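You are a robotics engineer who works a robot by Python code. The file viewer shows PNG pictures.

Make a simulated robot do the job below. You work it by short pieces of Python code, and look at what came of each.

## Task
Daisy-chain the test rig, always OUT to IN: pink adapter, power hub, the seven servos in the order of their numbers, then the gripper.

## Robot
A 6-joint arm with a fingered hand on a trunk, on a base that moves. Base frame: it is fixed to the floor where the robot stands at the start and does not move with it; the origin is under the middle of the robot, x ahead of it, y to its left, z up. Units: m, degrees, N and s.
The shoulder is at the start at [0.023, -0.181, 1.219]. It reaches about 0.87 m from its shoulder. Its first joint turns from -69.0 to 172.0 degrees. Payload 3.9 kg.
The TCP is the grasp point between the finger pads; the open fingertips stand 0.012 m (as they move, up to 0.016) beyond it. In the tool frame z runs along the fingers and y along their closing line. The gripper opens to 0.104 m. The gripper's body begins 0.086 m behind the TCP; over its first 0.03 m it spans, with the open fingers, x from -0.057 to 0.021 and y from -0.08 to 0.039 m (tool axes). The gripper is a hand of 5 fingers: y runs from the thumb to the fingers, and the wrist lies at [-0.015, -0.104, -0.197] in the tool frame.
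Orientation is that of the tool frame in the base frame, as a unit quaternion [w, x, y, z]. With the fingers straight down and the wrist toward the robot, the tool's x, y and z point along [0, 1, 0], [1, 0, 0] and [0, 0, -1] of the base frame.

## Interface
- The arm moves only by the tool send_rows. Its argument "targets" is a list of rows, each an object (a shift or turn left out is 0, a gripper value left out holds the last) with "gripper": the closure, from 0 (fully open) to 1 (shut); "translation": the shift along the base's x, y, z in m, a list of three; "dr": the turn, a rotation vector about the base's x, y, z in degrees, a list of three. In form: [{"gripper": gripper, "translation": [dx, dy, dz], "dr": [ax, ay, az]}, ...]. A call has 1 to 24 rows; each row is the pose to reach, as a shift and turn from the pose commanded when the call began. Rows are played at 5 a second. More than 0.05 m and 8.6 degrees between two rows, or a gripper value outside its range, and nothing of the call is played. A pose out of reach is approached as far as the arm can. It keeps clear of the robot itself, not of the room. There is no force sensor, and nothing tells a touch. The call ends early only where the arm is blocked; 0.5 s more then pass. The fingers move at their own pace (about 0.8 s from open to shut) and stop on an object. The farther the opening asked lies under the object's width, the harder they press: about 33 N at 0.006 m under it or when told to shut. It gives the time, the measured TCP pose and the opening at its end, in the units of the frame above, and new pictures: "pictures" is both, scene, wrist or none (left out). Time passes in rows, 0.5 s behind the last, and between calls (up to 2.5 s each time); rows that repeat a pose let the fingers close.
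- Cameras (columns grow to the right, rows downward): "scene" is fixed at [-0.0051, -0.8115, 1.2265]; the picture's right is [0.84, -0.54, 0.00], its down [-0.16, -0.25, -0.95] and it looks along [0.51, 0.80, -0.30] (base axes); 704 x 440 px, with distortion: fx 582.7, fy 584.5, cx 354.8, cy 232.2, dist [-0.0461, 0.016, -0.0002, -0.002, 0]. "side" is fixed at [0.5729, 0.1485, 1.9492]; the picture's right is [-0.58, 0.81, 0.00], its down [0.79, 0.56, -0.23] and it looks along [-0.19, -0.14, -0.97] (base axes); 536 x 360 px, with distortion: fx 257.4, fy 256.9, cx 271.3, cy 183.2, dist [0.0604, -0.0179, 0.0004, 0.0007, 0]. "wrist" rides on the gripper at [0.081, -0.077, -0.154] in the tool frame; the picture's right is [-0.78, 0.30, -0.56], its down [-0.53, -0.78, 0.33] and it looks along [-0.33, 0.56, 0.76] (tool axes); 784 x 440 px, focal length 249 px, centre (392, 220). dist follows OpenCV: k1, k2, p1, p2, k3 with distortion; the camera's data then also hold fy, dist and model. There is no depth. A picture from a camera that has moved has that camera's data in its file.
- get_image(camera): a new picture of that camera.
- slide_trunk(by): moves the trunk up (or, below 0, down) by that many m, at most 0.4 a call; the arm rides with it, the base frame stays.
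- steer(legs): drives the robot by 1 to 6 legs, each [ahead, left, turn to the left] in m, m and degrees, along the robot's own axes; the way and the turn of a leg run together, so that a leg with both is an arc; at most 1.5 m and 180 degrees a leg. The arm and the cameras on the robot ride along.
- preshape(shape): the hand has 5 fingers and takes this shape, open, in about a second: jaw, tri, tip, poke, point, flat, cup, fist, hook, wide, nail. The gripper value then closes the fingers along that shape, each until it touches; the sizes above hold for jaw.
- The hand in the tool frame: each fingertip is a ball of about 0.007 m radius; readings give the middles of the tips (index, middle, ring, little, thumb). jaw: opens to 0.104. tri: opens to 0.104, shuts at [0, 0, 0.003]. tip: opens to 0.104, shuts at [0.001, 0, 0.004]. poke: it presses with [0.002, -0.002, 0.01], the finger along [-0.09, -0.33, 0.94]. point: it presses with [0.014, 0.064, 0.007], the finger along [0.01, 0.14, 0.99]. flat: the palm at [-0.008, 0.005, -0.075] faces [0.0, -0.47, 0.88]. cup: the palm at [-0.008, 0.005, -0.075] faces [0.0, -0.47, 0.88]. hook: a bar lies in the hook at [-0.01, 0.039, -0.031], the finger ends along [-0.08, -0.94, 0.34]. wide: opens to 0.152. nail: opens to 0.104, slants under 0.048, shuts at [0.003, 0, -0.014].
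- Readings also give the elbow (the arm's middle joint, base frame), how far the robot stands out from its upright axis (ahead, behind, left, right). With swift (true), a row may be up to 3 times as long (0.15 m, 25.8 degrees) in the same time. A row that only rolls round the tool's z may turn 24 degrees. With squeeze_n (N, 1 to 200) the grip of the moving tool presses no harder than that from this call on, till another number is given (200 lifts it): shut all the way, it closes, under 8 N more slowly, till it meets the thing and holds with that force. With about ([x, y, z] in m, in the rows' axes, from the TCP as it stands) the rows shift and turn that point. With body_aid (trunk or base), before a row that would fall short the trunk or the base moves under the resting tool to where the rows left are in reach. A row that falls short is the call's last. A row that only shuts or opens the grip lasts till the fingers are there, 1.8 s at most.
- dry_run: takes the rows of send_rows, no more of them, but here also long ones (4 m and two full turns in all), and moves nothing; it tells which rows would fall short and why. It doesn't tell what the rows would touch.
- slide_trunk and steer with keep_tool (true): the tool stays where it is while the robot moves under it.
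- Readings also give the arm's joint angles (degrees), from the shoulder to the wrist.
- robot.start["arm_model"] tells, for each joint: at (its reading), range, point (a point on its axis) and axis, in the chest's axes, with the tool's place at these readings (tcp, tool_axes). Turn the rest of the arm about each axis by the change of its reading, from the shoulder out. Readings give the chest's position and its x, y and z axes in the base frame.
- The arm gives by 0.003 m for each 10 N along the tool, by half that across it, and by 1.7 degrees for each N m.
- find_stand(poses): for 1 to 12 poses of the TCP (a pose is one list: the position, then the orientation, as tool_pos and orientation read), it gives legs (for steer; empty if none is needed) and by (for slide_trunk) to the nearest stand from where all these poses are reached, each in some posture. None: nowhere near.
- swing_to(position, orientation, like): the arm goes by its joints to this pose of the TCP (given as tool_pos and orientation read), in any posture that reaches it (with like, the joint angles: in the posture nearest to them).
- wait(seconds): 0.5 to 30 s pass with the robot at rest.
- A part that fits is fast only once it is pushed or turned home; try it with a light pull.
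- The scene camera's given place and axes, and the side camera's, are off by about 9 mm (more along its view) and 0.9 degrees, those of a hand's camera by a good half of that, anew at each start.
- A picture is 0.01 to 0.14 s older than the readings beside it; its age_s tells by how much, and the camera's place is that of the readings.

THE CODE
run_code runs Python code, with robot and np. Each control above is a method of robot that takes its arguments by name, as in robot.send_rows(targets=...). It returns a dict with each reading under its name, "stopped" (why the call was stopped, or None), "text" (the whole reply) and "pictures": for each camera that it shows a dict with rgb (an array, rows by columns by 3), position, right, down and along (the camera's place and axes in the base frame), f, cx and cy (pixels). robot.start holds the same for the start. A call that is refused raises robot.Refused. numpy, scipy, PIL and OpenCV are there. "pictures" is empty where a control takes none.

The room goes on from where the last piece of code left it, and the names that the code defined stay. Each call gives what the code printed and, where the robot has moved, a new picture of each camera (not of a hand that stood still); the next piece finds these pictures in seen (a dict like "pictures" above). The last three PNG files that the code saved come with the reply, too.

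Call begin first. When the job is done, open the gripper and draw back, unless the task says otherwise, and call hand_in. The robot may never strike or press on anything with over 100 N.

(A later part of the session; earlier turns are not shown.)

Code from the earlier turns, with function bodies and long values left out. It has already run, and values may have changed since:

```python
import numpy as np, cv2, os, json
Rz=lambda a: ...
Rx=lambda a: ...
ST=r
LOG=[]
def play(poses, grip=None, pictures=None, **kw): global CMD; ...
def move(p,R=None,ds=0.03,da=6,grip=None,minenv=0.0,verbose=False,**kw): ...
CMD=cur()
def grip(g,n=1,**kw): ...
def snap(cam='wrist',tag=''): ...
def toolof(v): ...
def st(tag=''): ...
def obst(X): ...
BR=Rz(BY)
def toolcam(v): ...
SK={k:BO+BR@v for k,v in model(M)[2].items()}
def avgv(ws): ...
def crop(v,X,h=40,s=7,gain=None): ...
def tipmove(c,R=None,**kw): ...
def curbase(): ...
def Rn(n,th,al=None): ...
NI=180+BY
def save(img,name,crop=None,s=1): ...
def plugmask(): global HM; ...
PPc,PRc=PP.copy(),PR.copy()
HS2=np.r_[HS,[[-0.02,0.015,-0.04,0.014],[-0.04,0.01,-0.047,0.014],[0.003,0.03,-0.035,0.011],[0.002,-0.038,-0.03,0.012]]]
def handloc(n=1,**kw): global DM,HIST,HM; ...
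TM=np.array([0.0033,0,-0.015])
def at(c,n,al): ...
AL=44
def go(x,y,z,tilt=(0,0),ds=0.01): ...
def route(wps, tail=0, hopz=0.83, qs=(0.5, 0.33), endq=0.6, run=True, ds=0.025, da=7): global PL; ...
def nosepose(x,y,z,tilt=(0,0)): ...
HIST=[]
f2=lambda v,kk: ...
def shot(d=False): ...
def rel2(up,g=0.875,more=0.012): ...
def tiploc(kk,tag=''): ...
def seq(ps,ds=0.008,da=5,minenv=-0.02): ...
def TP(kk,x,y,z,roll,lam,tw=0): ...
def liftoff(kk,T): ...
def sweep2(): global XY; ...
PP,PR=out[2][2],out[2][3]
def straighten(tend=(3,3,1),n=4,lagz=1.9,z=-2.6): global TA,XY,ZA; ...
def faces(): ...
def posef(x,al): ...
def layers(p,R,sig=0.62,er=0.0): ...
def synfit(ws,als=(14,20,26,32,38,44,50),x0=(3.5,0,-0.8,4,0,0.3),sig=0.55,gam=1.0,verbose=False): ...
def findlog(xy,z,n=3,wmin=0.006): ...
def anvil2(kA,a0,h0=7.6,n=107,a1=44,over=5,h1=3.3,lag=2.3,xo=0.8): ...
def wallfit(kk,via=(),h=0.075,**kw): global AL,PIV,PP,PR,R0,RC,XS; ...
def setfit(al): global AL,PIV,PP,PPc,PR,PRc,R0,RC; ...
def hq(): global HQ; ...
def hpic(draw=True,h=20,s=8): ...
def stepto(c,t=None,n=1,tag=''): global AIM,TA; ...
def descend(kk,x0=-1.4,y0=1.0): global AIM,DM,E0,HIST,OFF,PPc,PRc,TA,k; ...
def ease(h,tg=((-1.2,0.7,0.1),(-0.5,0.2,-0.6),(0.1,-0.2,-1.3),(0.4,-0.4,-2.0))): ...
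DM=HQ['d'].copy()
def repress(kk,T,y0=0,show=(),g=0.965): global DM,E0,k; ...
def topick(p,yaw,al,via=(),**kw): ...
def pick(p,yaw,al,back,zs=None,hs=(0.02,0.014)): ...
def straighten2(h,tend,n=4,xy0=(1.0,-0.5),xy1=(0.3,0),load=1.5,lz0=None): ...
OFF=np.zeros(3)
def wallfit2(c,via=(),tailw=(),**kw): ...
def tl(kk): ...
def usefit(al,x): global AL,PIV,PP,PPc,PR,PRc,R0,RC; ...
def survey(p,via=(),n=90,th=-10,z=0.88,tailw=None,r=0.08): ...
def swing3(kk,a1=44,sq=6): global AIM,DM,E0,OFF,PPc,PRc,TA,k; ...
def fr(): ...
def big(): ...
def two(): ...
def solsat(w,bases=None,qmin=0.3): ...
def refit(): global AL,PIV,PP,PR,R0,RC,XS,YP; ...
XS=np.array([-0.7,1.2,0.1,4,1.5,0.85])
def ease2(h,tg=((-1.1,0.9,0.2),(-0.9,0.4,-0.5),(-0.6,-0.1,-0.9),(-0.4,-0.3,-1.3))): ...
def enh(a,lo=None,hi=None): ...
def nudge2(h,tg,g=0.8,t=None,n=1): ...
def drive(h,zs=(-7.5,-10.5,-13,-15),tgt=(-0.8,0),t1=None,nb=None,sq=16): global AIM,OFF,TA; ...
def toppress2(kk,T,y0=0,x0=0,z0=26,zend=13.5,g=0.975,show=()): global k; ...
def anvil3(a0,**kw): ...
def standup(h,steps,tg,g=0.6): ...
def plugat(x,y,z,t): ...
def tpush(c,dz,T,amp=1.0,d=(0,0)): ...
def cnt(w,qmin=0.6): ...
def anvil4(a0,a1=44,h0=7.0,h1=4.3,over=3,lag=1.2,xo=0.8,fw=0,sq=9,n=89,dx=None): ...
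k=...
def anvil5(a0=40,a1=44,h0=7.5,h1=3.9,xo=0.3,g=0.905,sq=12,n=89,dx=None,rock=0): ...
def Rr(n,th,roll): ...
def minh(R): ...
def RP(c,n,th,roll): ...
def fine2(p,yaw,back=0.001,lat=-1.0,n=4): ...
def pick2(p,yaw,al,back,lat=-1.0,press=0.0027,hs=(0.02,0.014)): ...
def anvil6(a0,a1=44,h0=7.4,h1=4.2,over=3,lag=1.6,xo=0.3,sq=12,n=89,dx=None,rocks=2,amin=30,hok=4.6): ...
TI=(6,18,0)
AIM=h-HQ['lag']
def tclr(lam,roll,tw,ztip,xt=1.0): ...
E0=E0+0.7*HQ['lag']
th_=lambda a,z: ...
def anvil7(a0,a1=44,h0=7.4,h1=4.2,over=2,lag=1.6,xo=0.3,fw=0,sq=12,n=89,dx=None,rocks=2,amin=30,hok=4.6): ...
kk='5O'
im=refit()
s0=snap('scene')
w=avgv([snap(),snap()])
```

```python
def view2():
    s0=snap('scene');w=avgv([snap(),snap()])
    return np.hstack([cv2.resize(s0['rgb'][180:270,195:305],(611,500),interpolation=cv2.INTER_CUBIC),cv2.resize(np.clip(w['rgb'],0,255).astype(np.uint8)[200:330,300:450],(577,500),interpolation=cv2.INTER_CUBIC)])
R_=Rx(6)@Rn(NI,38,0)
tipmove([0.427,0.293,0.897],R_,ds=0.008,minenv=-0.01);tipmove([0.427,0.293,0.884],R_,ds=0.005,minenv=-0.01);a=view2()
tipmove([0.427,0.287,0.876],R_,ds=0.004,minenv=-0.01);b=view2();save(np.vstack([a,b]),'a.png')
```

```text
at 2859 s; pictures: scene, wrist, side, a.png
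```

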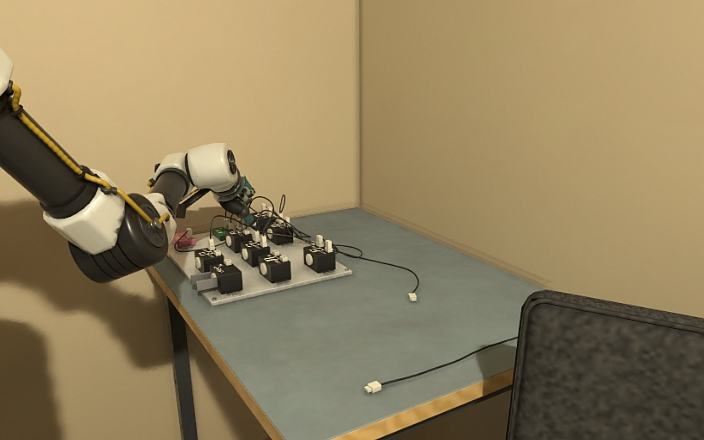

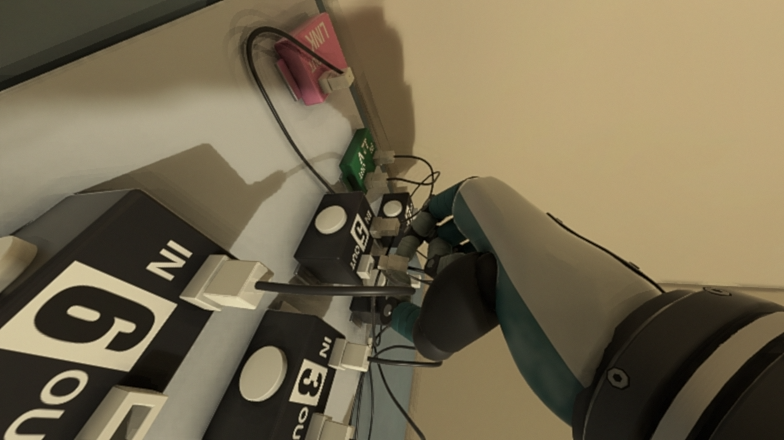

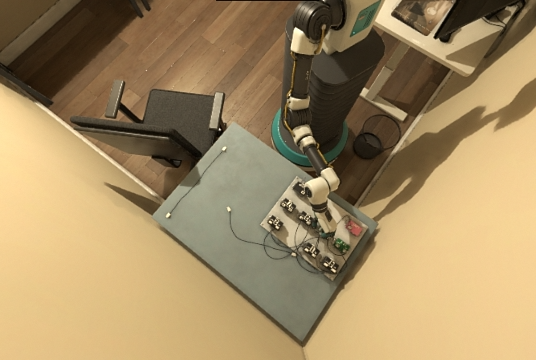

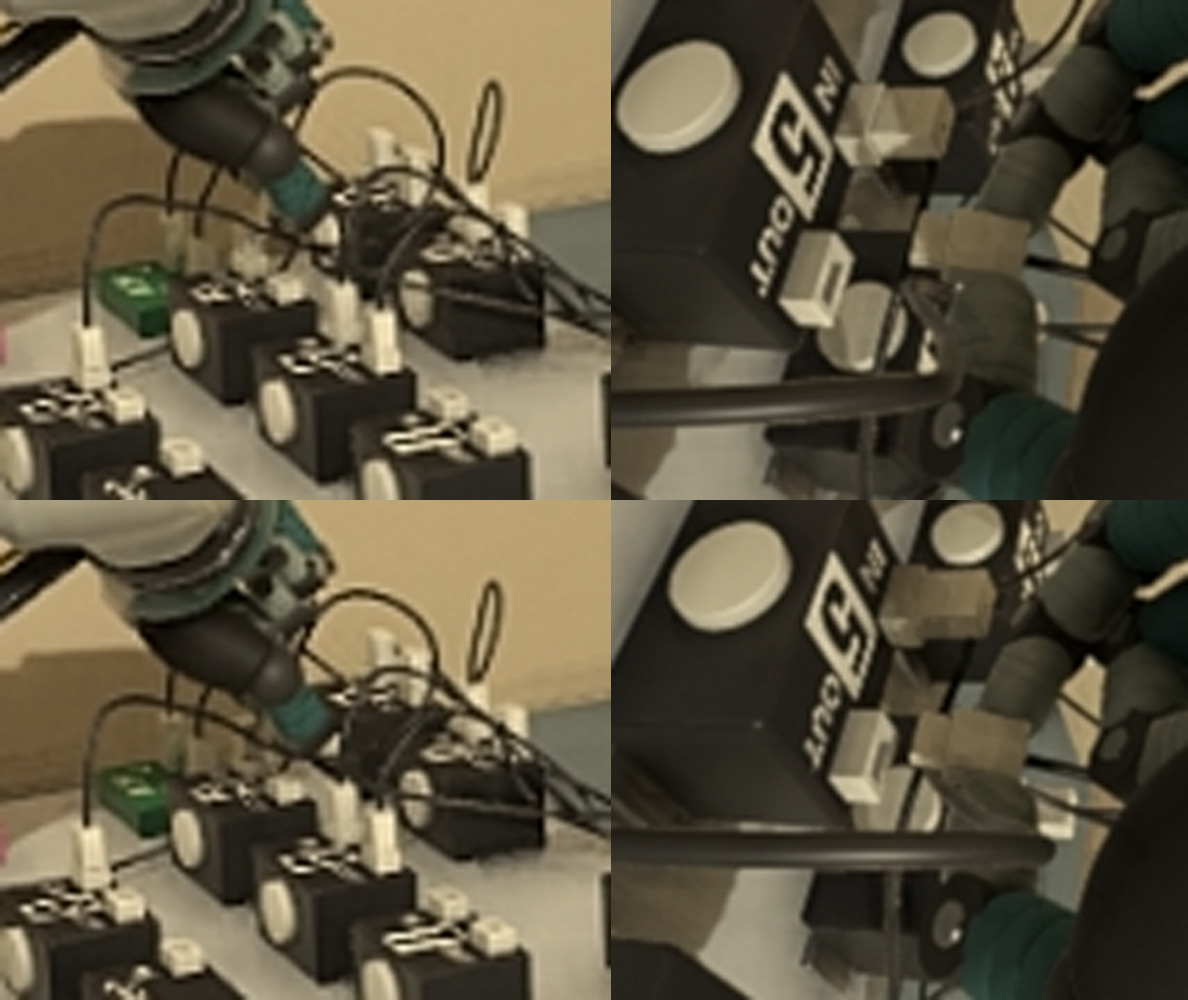

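```python
R2=Rx(2)@Rn(NI,38,0)
tipmove([0.438,0.288,0.875],R2,ds=0.004,minenv=-0.012);tipmove([0.442,0.264,0.873],R2,ds=0.005,minenv=-0.015);a=view2()
tipmove([0.438,0.287,0.873],R2,ds=0.005,minenv=-0.012);tipmove([0.427,0.287,0.876],R_,ds=0.004,minenv=-0.01);b=view2();save(np.vstack([a,b]),'a.png');st()
```

```text
dp [-0.5  1.  -2.4] w 0.0073 [0.0041, 0.0096, -0.0135] [0.0016, -0.0121, -0.0156]
at 2864 s; pictures: scene, wrist, side, a.png
```

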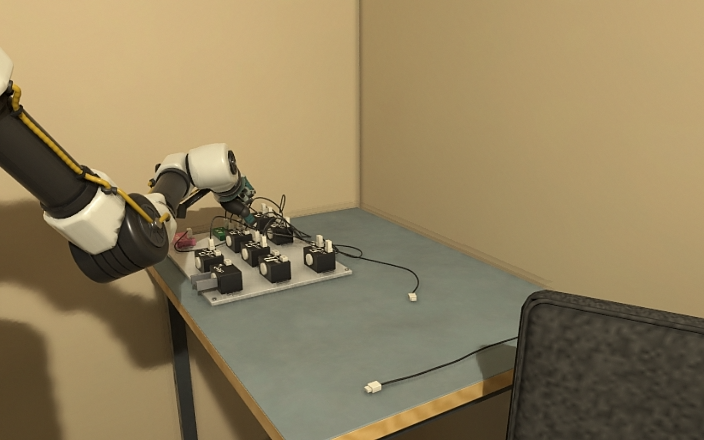

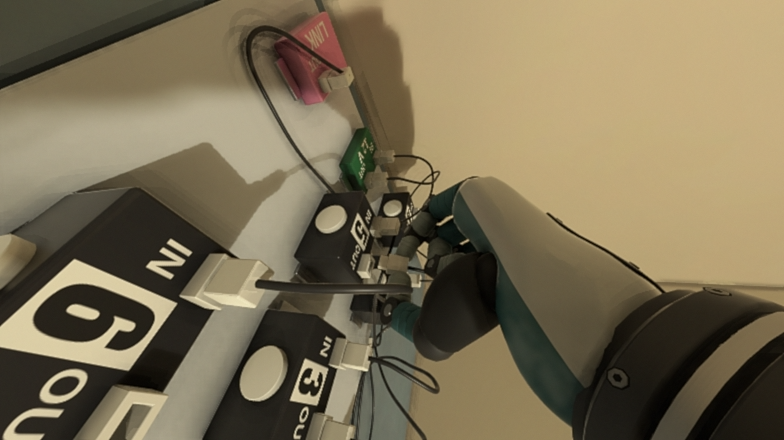

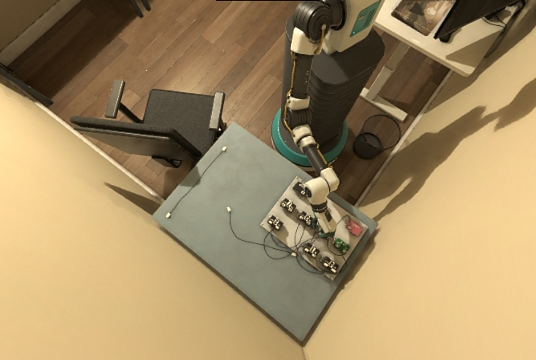

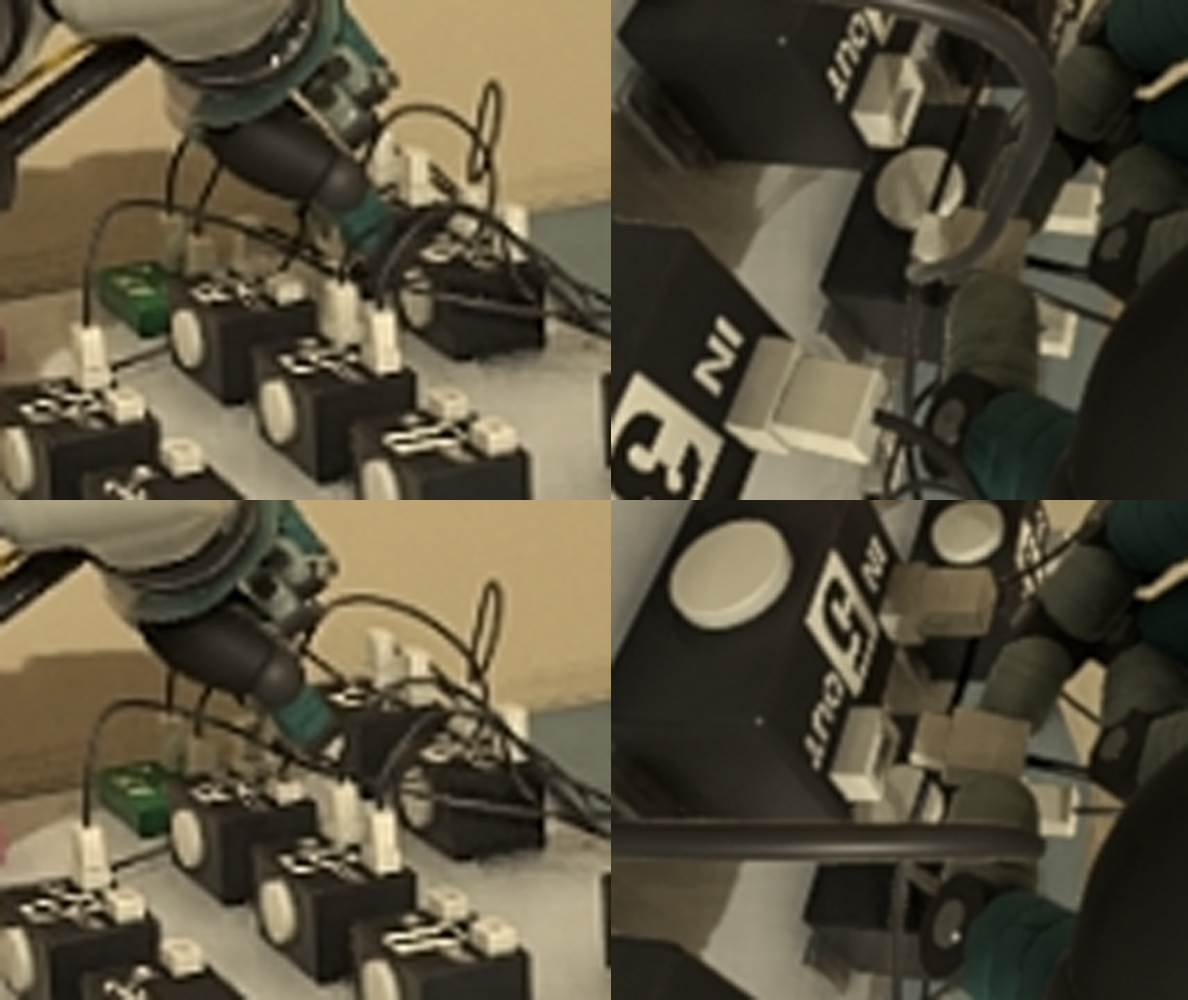

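```python
def descend2(kk,x0=-1.6,y0=0.9,z0=11):
    global k,E0,DM,AIM,TA,HIST,OFF,PPc,PRc
    k=kk;E0=np.zeros(3);OFF=np.zeros(3);go(x0,y0,z0,TI,ds=0.006);tp_,tR_,v2=handloc(2);E0=(tp_-CMD[0])@BR*1000;DM=np.r_[(tp_-toolof(LOG[-1])[0])*1000,0,0,0]
    PPc,PRc=PP,PR;plugmask();AIM=np.array([x0,y0,z0])+E0;TA=TI;h=stepto([x0,y0,8],n=2)
    for z in (5.5,3.4,2.0): h=stepto(AIM+0.8*(np.array([x0,y0,z])-h)*[1,1,1.2],n=1)
    for i in range(3):
        er=np.array([x0,y0,1.9])-h
        if np.abs(er).max()<0.45: break
        h=stepto(AIM+0.7*er)
    return h
TI=(6,18,0);h=descend2(kk);save(np.hstack([big(),np.vstack([cv2.resize(hpic(False,40,5),(384,384)),cv2.resize(f2(HQ['v'],k),(384,384))])]),'a.png')
```

```text
loc e [-0.1  0.1 -1.7] d [-0.5 -0.9 -0.3 -0.   0.   0.1] (31, 47, array([0.13, 0.14, 0.17, 0.08, 0.1 , 0.08]))
 aim [-1.6  0.9  8. ] hand [-1.5  -0.02  7.98] lag [ 0.1 -0.9 -0. ] 31 0.0073
 aim [-1.7  1.6  5.6] hand [-1.18  1.33  5.24] lag [ 0.5 -0.3 -0.4] 31 0.0073
 aim [-2.   1.3  3.9] hand [-1.91  0.93  3.39] lag [ 0.1 -0.3 -0.5] 33 0.0073
 aim [-1.8  1.3  2.5] hand [-1.55  1.45  2.91] lag [0.2 0.2 0.4] 29 0.0073
 aim [-1.8  0.9  1.8] hand [-1.62  1.23  1.73] lag [ 0.2  0.4 -0.1] 32 0.0073
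at 2868 s; pictures: scene, wrist, side, a.png
```

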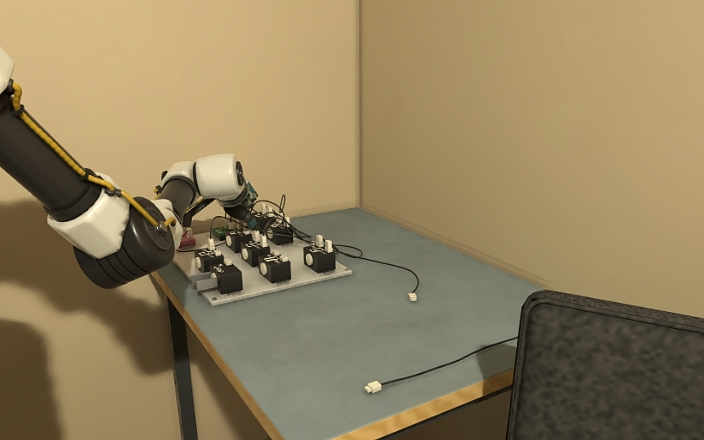

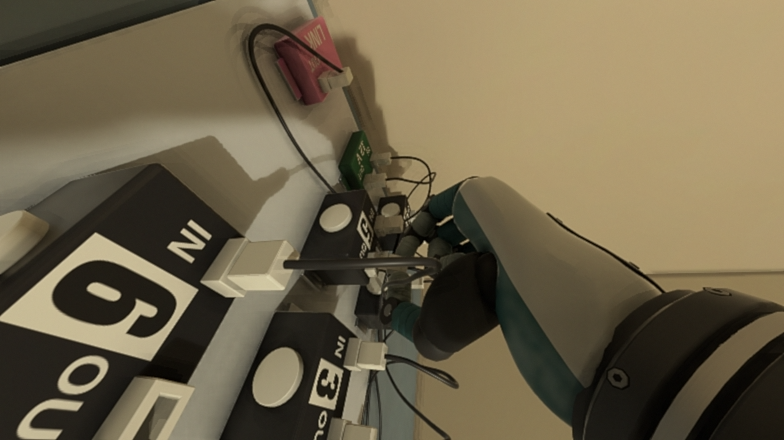

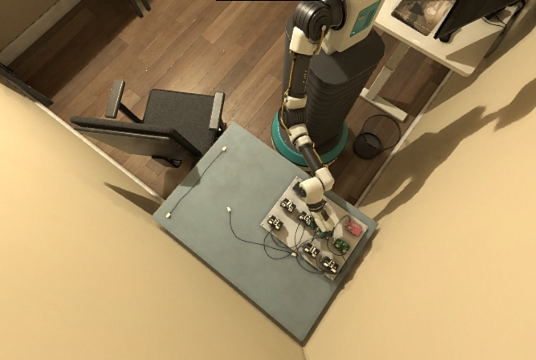

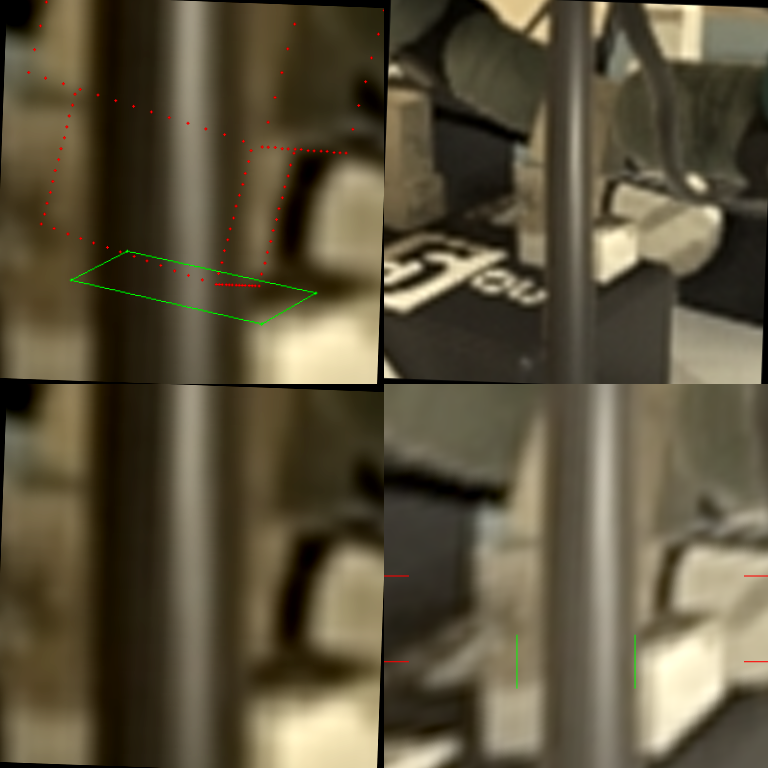

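```python
h=stepto(AIM+[0,0,0.5],(6,18,-2.8),n=2);save(np.hstack([big(),np.vstack([cv2.resize(hpic(False,40,5),(384,384)),cv2.resize(f2(HQ['v'],k),(384,384))])]),'a.png')
```

```text
aim [-1.8  0.9  2.3] hand [-1.48  0.25  2.51] lag [ 0.3 -0.6  0.1] 30 0.0073
at 2869 s; pictures: scene, wrist, side, a.png
```

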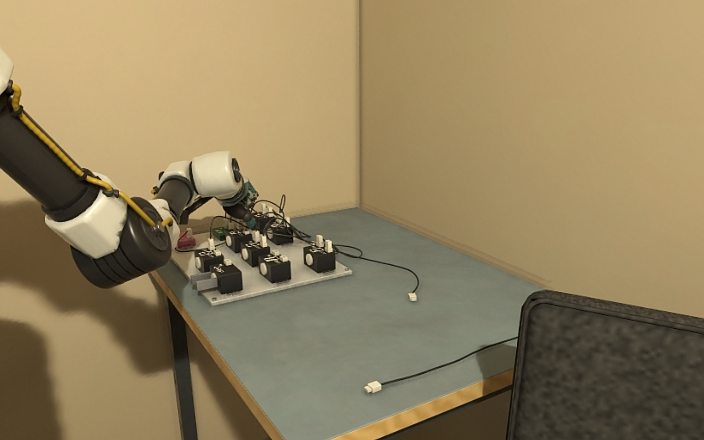

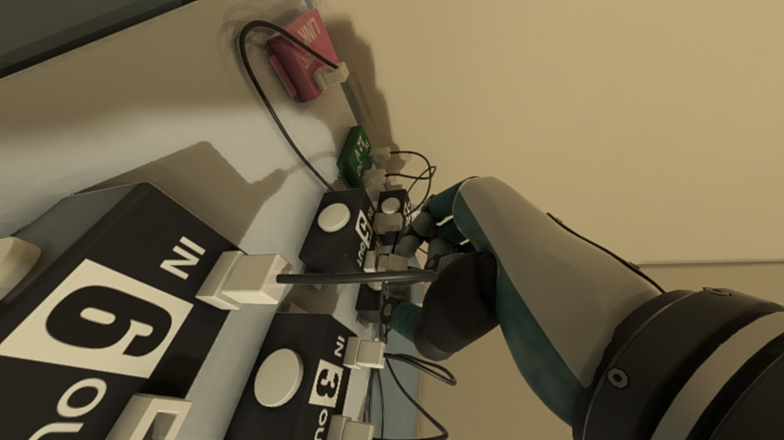

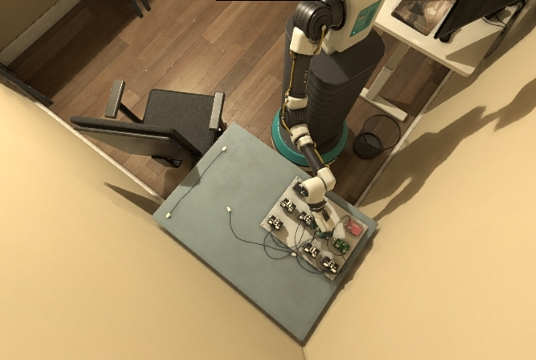

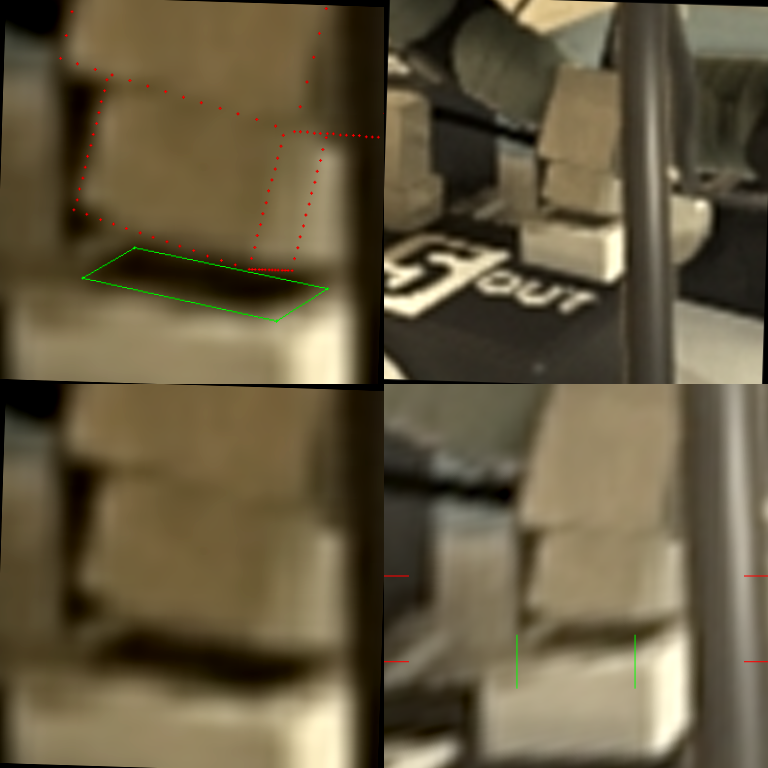

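```python
h,im=ease2(h,tg=((-1.6,0.4,1.0),(-1.5,0.3,0.0),(-1.2,0.1,-1.0)));save(im,'a.png')
```

```text
aim [-1.9  1.   0.8] hand [-1.93  0.52  1.26] lag [-0.  -0.4  0.4] 29 0.0073
 aim [-1.7  0.9 -0.3] hand [-1.95  1.    0.05] lag [-0.2  0.2  0.3] 28 0.0073
 aim [-1.2  0.4 -1.4] hand [-1.18  0.42 -0.59] lag [0.  0.1 0.7] 30 0.0074
at 2870 s; pictures: scene, wrist, side, a.png
```

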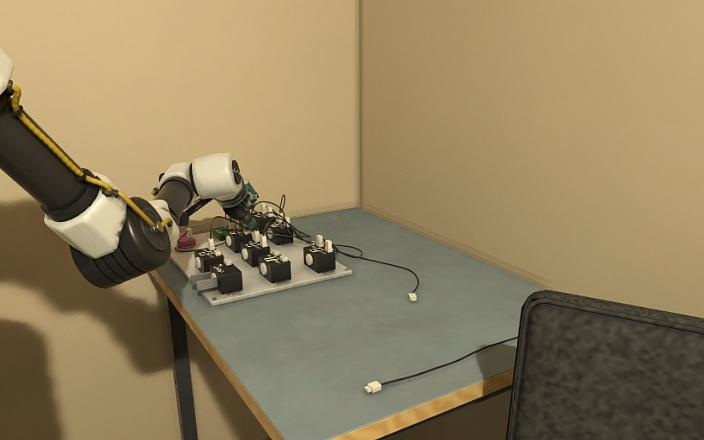

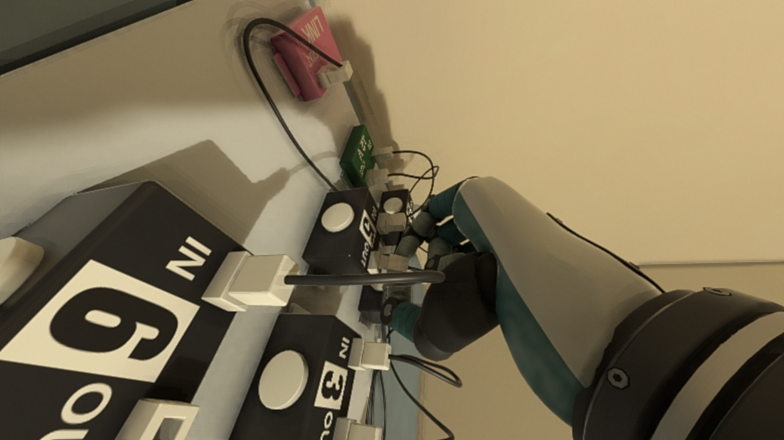

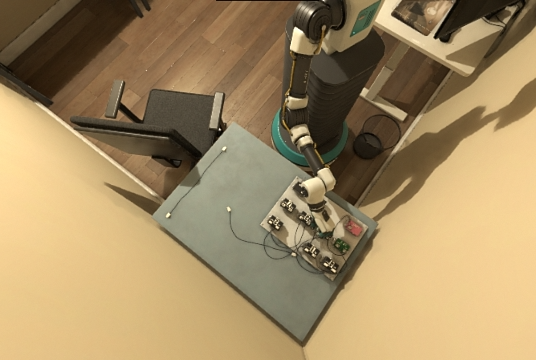

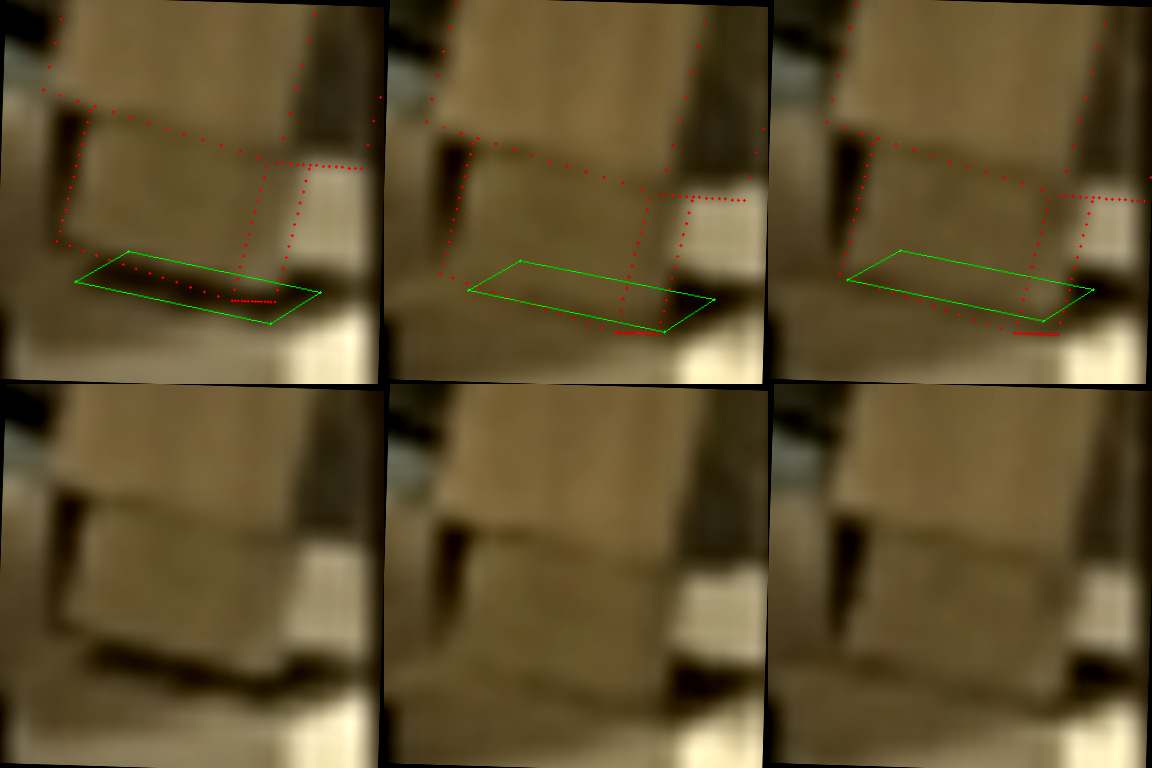

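```python
ims=[]
h=stepto(AIM+[0.3,-0.5,-0.5]);ims.append(big())
h,im=standup(h,(((6,15,-2.8),-0.8),((6,12,-2.8),-0.8)),(-1.0,-0.1));save(np.hstack(ims+[im]),'a.png')
```

```text
aim [-0.9 -0.1 -1.9] hand [-0.51  0.14 -0.82] lag [0.4 0.3 1. ] 29 0.0074
 aim [-1.2 -0.2 -2.7] hand [-0.49 -0.62 -1.45] lag [ 0.8 -0.4  1.1] 24 0.007
 aim [-1.5  0.1 -3.5] hand [-1.24 -0.62 -1.75] lag [ 0.3 -0.7  1.6] 24 0.007
at 2873 s; pictures: scene, wrist, side, a.png
```

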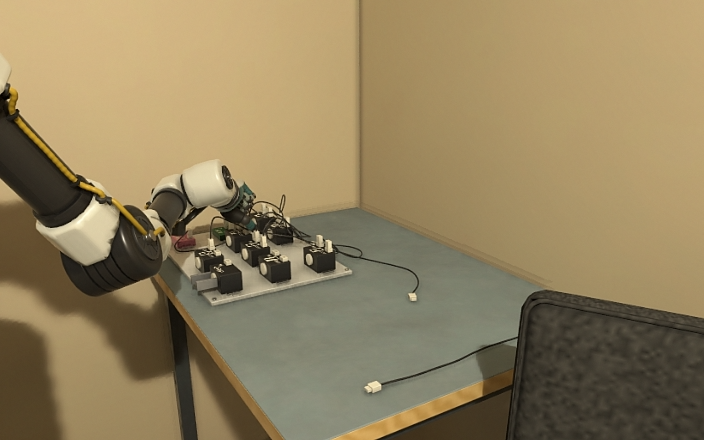

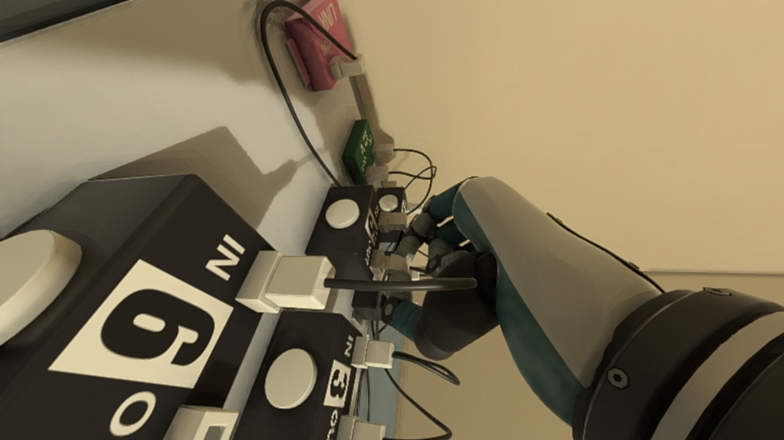

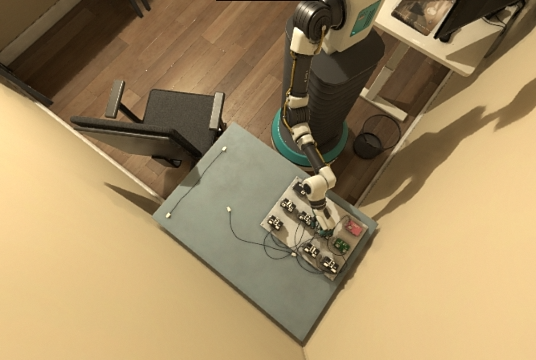

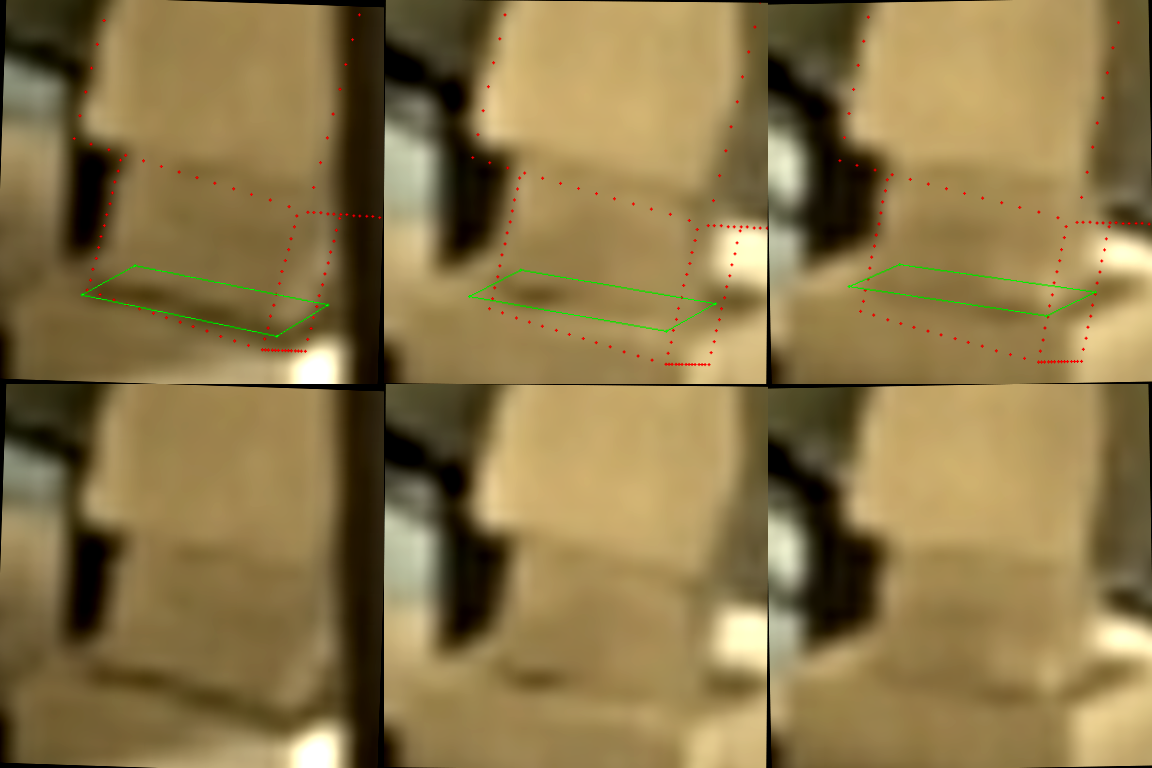

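```python
for t_ in ((6,12,-2.8),(6,7,-2.8),(8,6,-2.8),(8,2,-2.8)):
    P_,R=nosepose(-1.5,0,-7,t_);dd=obst(P_+HS2[:,:3]@R.T)-HS2[:,3];cam=P_+R@[0.081,-0.077,-0.154];far=np.linalg.norm(HS2[:,:3],axis=1)>0.12;print(t_,round(dd.min(),4),dd.argmin(),round(dd[far].min(),4),np.round(cam,3))
h,im=standup(h,(((6,9.5,-2.5),-0.8),((6,7,-2.5),-0.8)),(-1.8,-0.3));save(np.hstack([im,np.vstack([cv2.resize(enh(f2(HQ['v'],k)),(384,384)),cv2.resize(enh(f2(HQ['v'],'5I')),(384,384))])]),'a.png')
```

```text
(6, 12, -2.8) -0.001 10 0.0205 [0.272 0.206 0.895]
(6, 7, -2.8) 0.0009 10 0.0126 [0.268 0.206 0.882]
(8, 6, -2.8) 0.0007 11 0.0095 [0.267 0.206 0.876]
(8, 2, -2.8) 0.0003 11 0.0061 [0.265 0.207 0.865]
 aim [-1.8  0.3 -4.3] hand [-1.47 -0.41 -2.37] lag [ 0.4 -0.7  1.8] 33 0.007
 aim [-2.   0.3 -5.1] hand [-1.46 -0.07 -2.76] lag [ 0.6 -0.4  2.3] 26 0.0069
at 2877 s; pictures: scene, wrist, side, a.png
```

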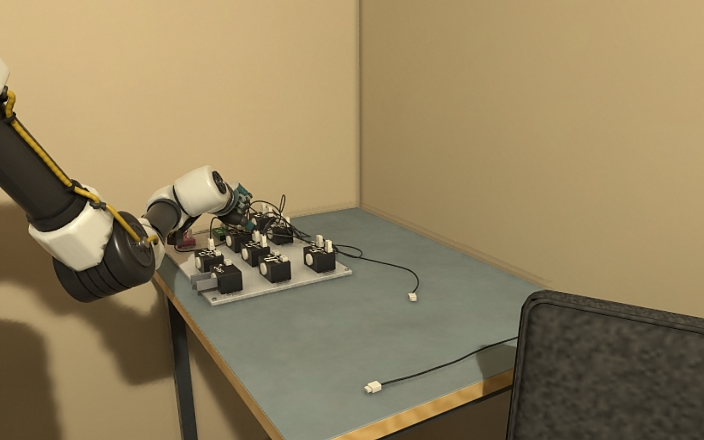

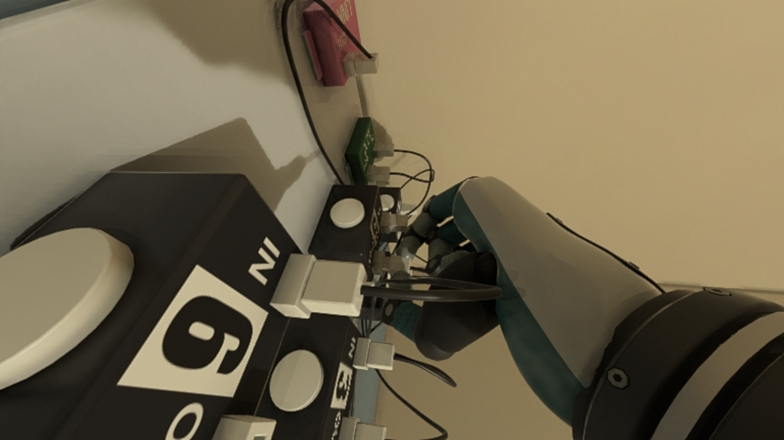

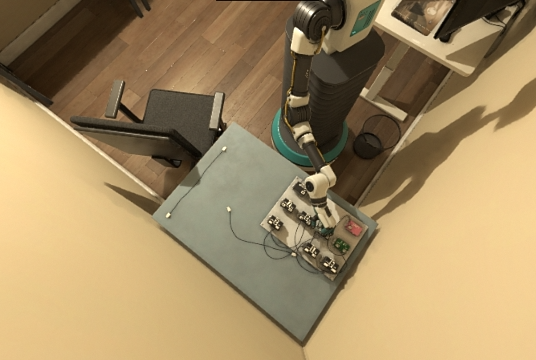

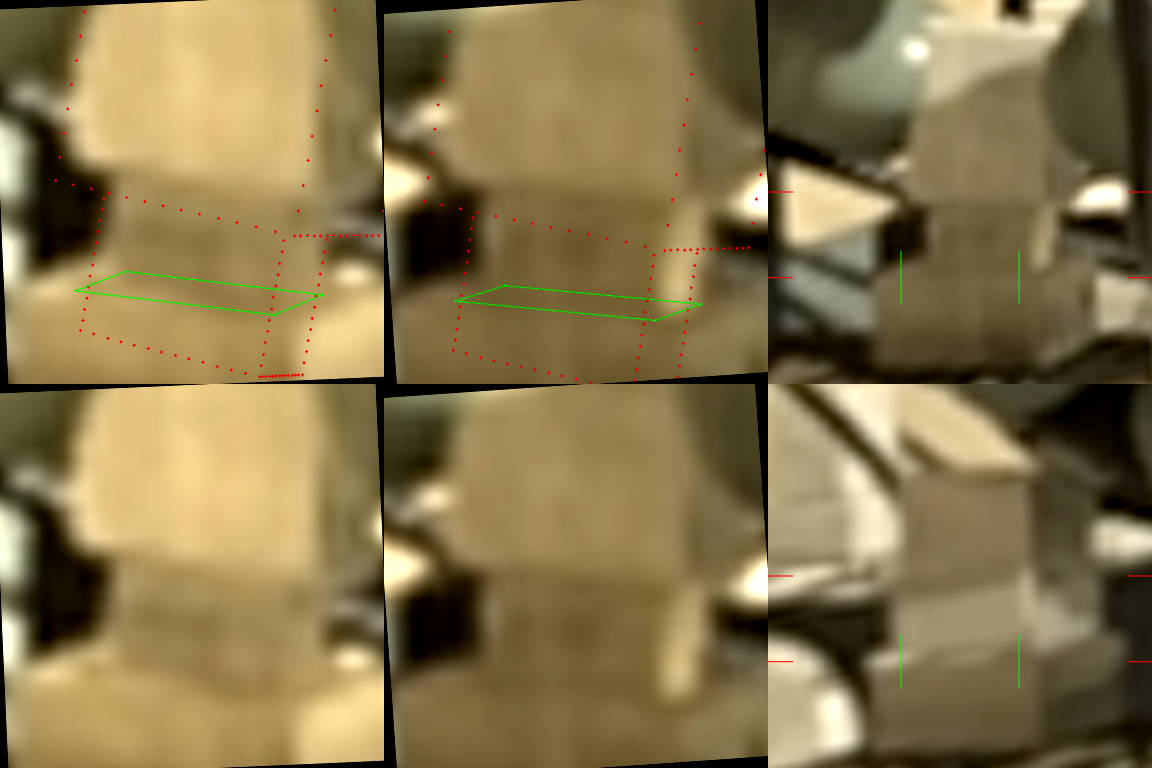

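```python
h=stepto(AIM+[-1.0,0,-0.3],n=2)
h,im=drive(h,zs=(-7.5,-9.5),tgt=(-3.4,-0.2),t1=(6.5,6.5,-2.5),sq=12,nb='5I');save(enh(im),'a.png')
```

```text
aim [-3.   0.3 -5.4] hand [-2.86 -0.36 -2.77] lag [ 0.2 -0.7  2.6] 26 0.0069
push -7.5 lag [-0.6 -0.7  4.1] hand [-4.12 -0.26 -3.38] (25, 38) [0.28 0.11 0.16] 0.0069
push -9.5 lag [-0.6 -0.8  5.7] hand [-3.52 -0.21 -3.78] (27, 39) [0.3  0.15 0.16] 0.007
at 2883 s; pictures: scene, wrist, side, a.png
```

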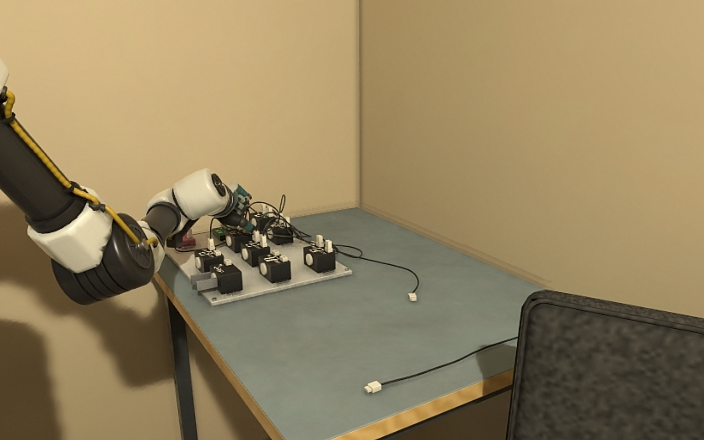

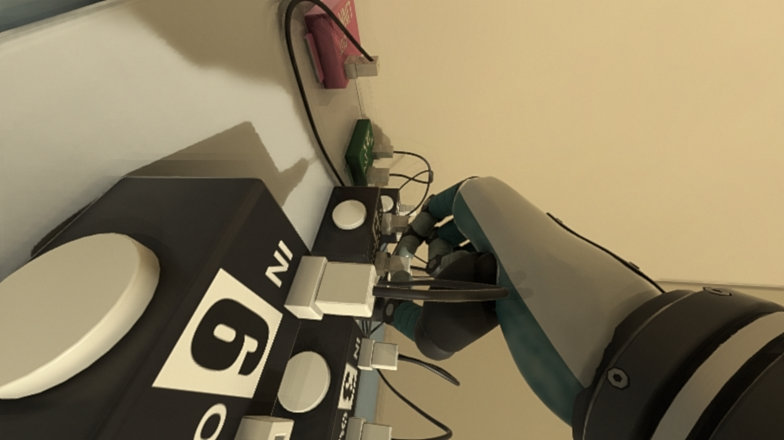

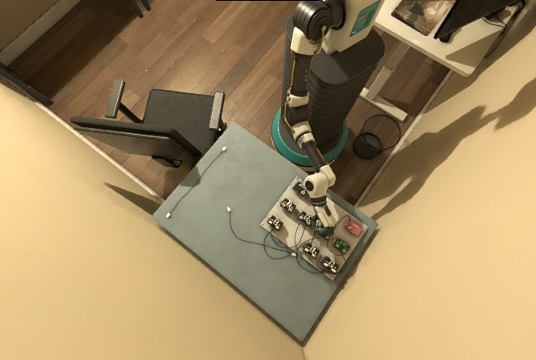

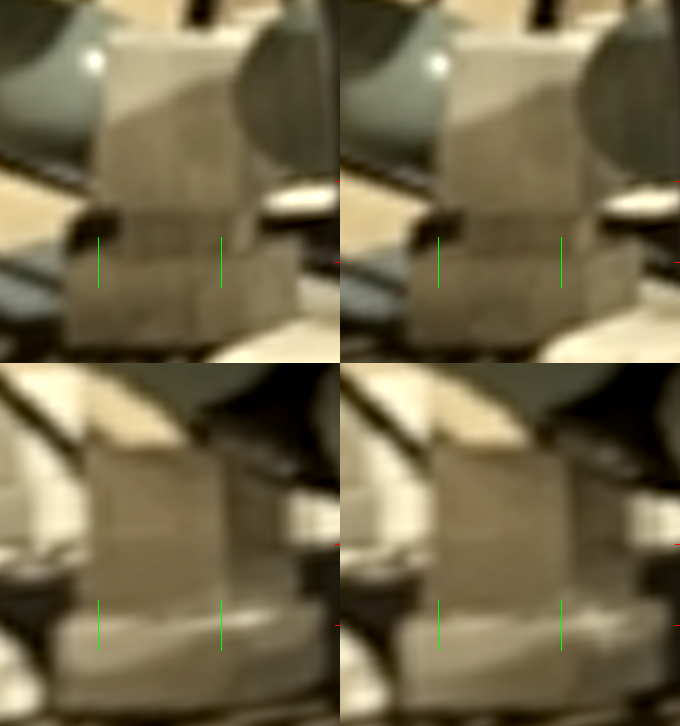

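```python
h=stepto([AIM[0]-0.3,AIM[1]+0.3,-7.5],(9.5,7,-2.5),n=3)
h,im=drive(h,zs=(-9.5,-11.5),tgt=(-4.0,0.5),t1=(10,7,-2.5),sq=12,nb='5I');save(enh(im),'a.png')
```

```text
aim [-3.2  0.8 -7.5] hand [-3.11 -0.13 -3.84] lag [ 0.1 -1.   3.7] 18 0.007
push -9.5 lag [ 0.2 -1.2  5. ] hand [-3.79  0.19 -4.56] (21, 32) [0.35 0.18 0.2 ] 0.007
push -11.5 lag [-0.2 -1.5  6.1] hand [-4.31  0.18 -5.5 ] (17, 28) [0.28 0.14 0.2 ] 0.0071
at 2889 s; pictures: scene, wrist, side, a.png
```

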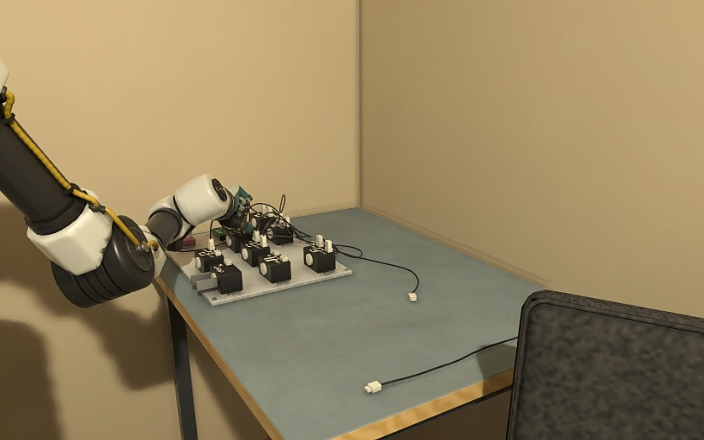

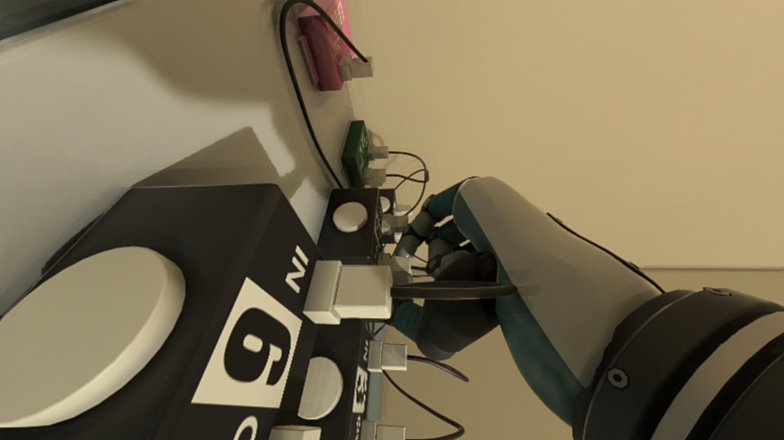

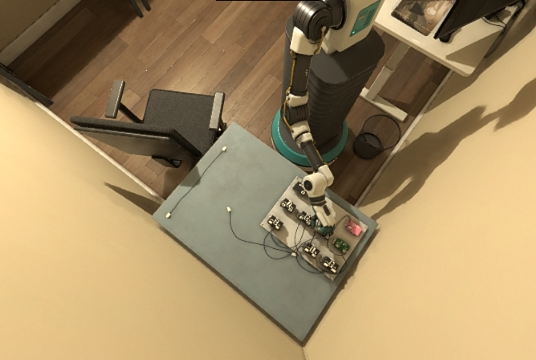

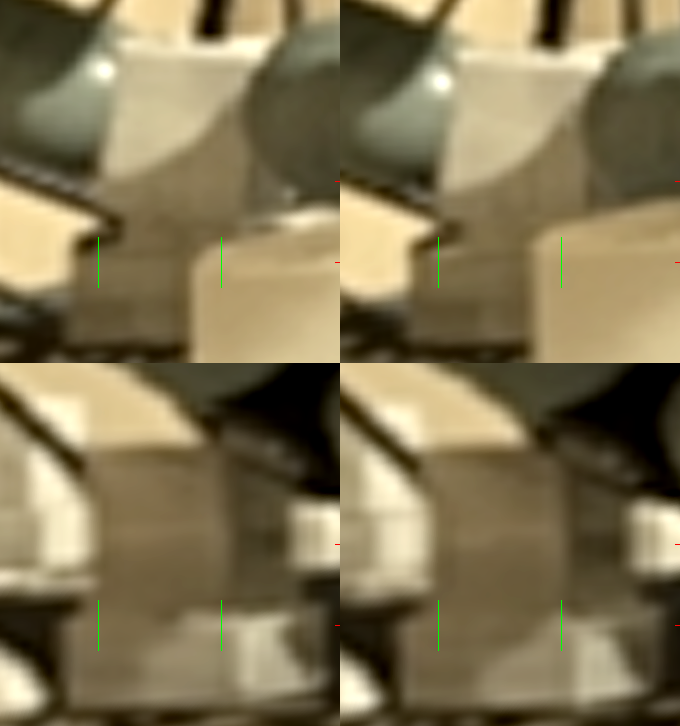

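```python
rel2(0.006,g=0.885,more=0.015);h=hq();a=two()
T=(6,38,-1);seq([TP(k,-0.8,0.0,27,*T)],ds=0.004,da=3);hq();E0=E0+0.7*HQ['lag'];b=two();r,v2=tiploc(k)
save(np.hstack([a,b,cv2.resize(hpic(False,45,8),(726,726))]),'a.png')
```

```text
lag [-0.  -0.3  0.2] hand [-5.7  -1.42 11.99] (35, 46) [0.12 0.12 0.17] 0.0124
  tips [[0.4, 12.3, 27.2], [-1.5, -15.3, 26.0]]
at 2893 s; pictures: scene, wrist, side, a.png
```

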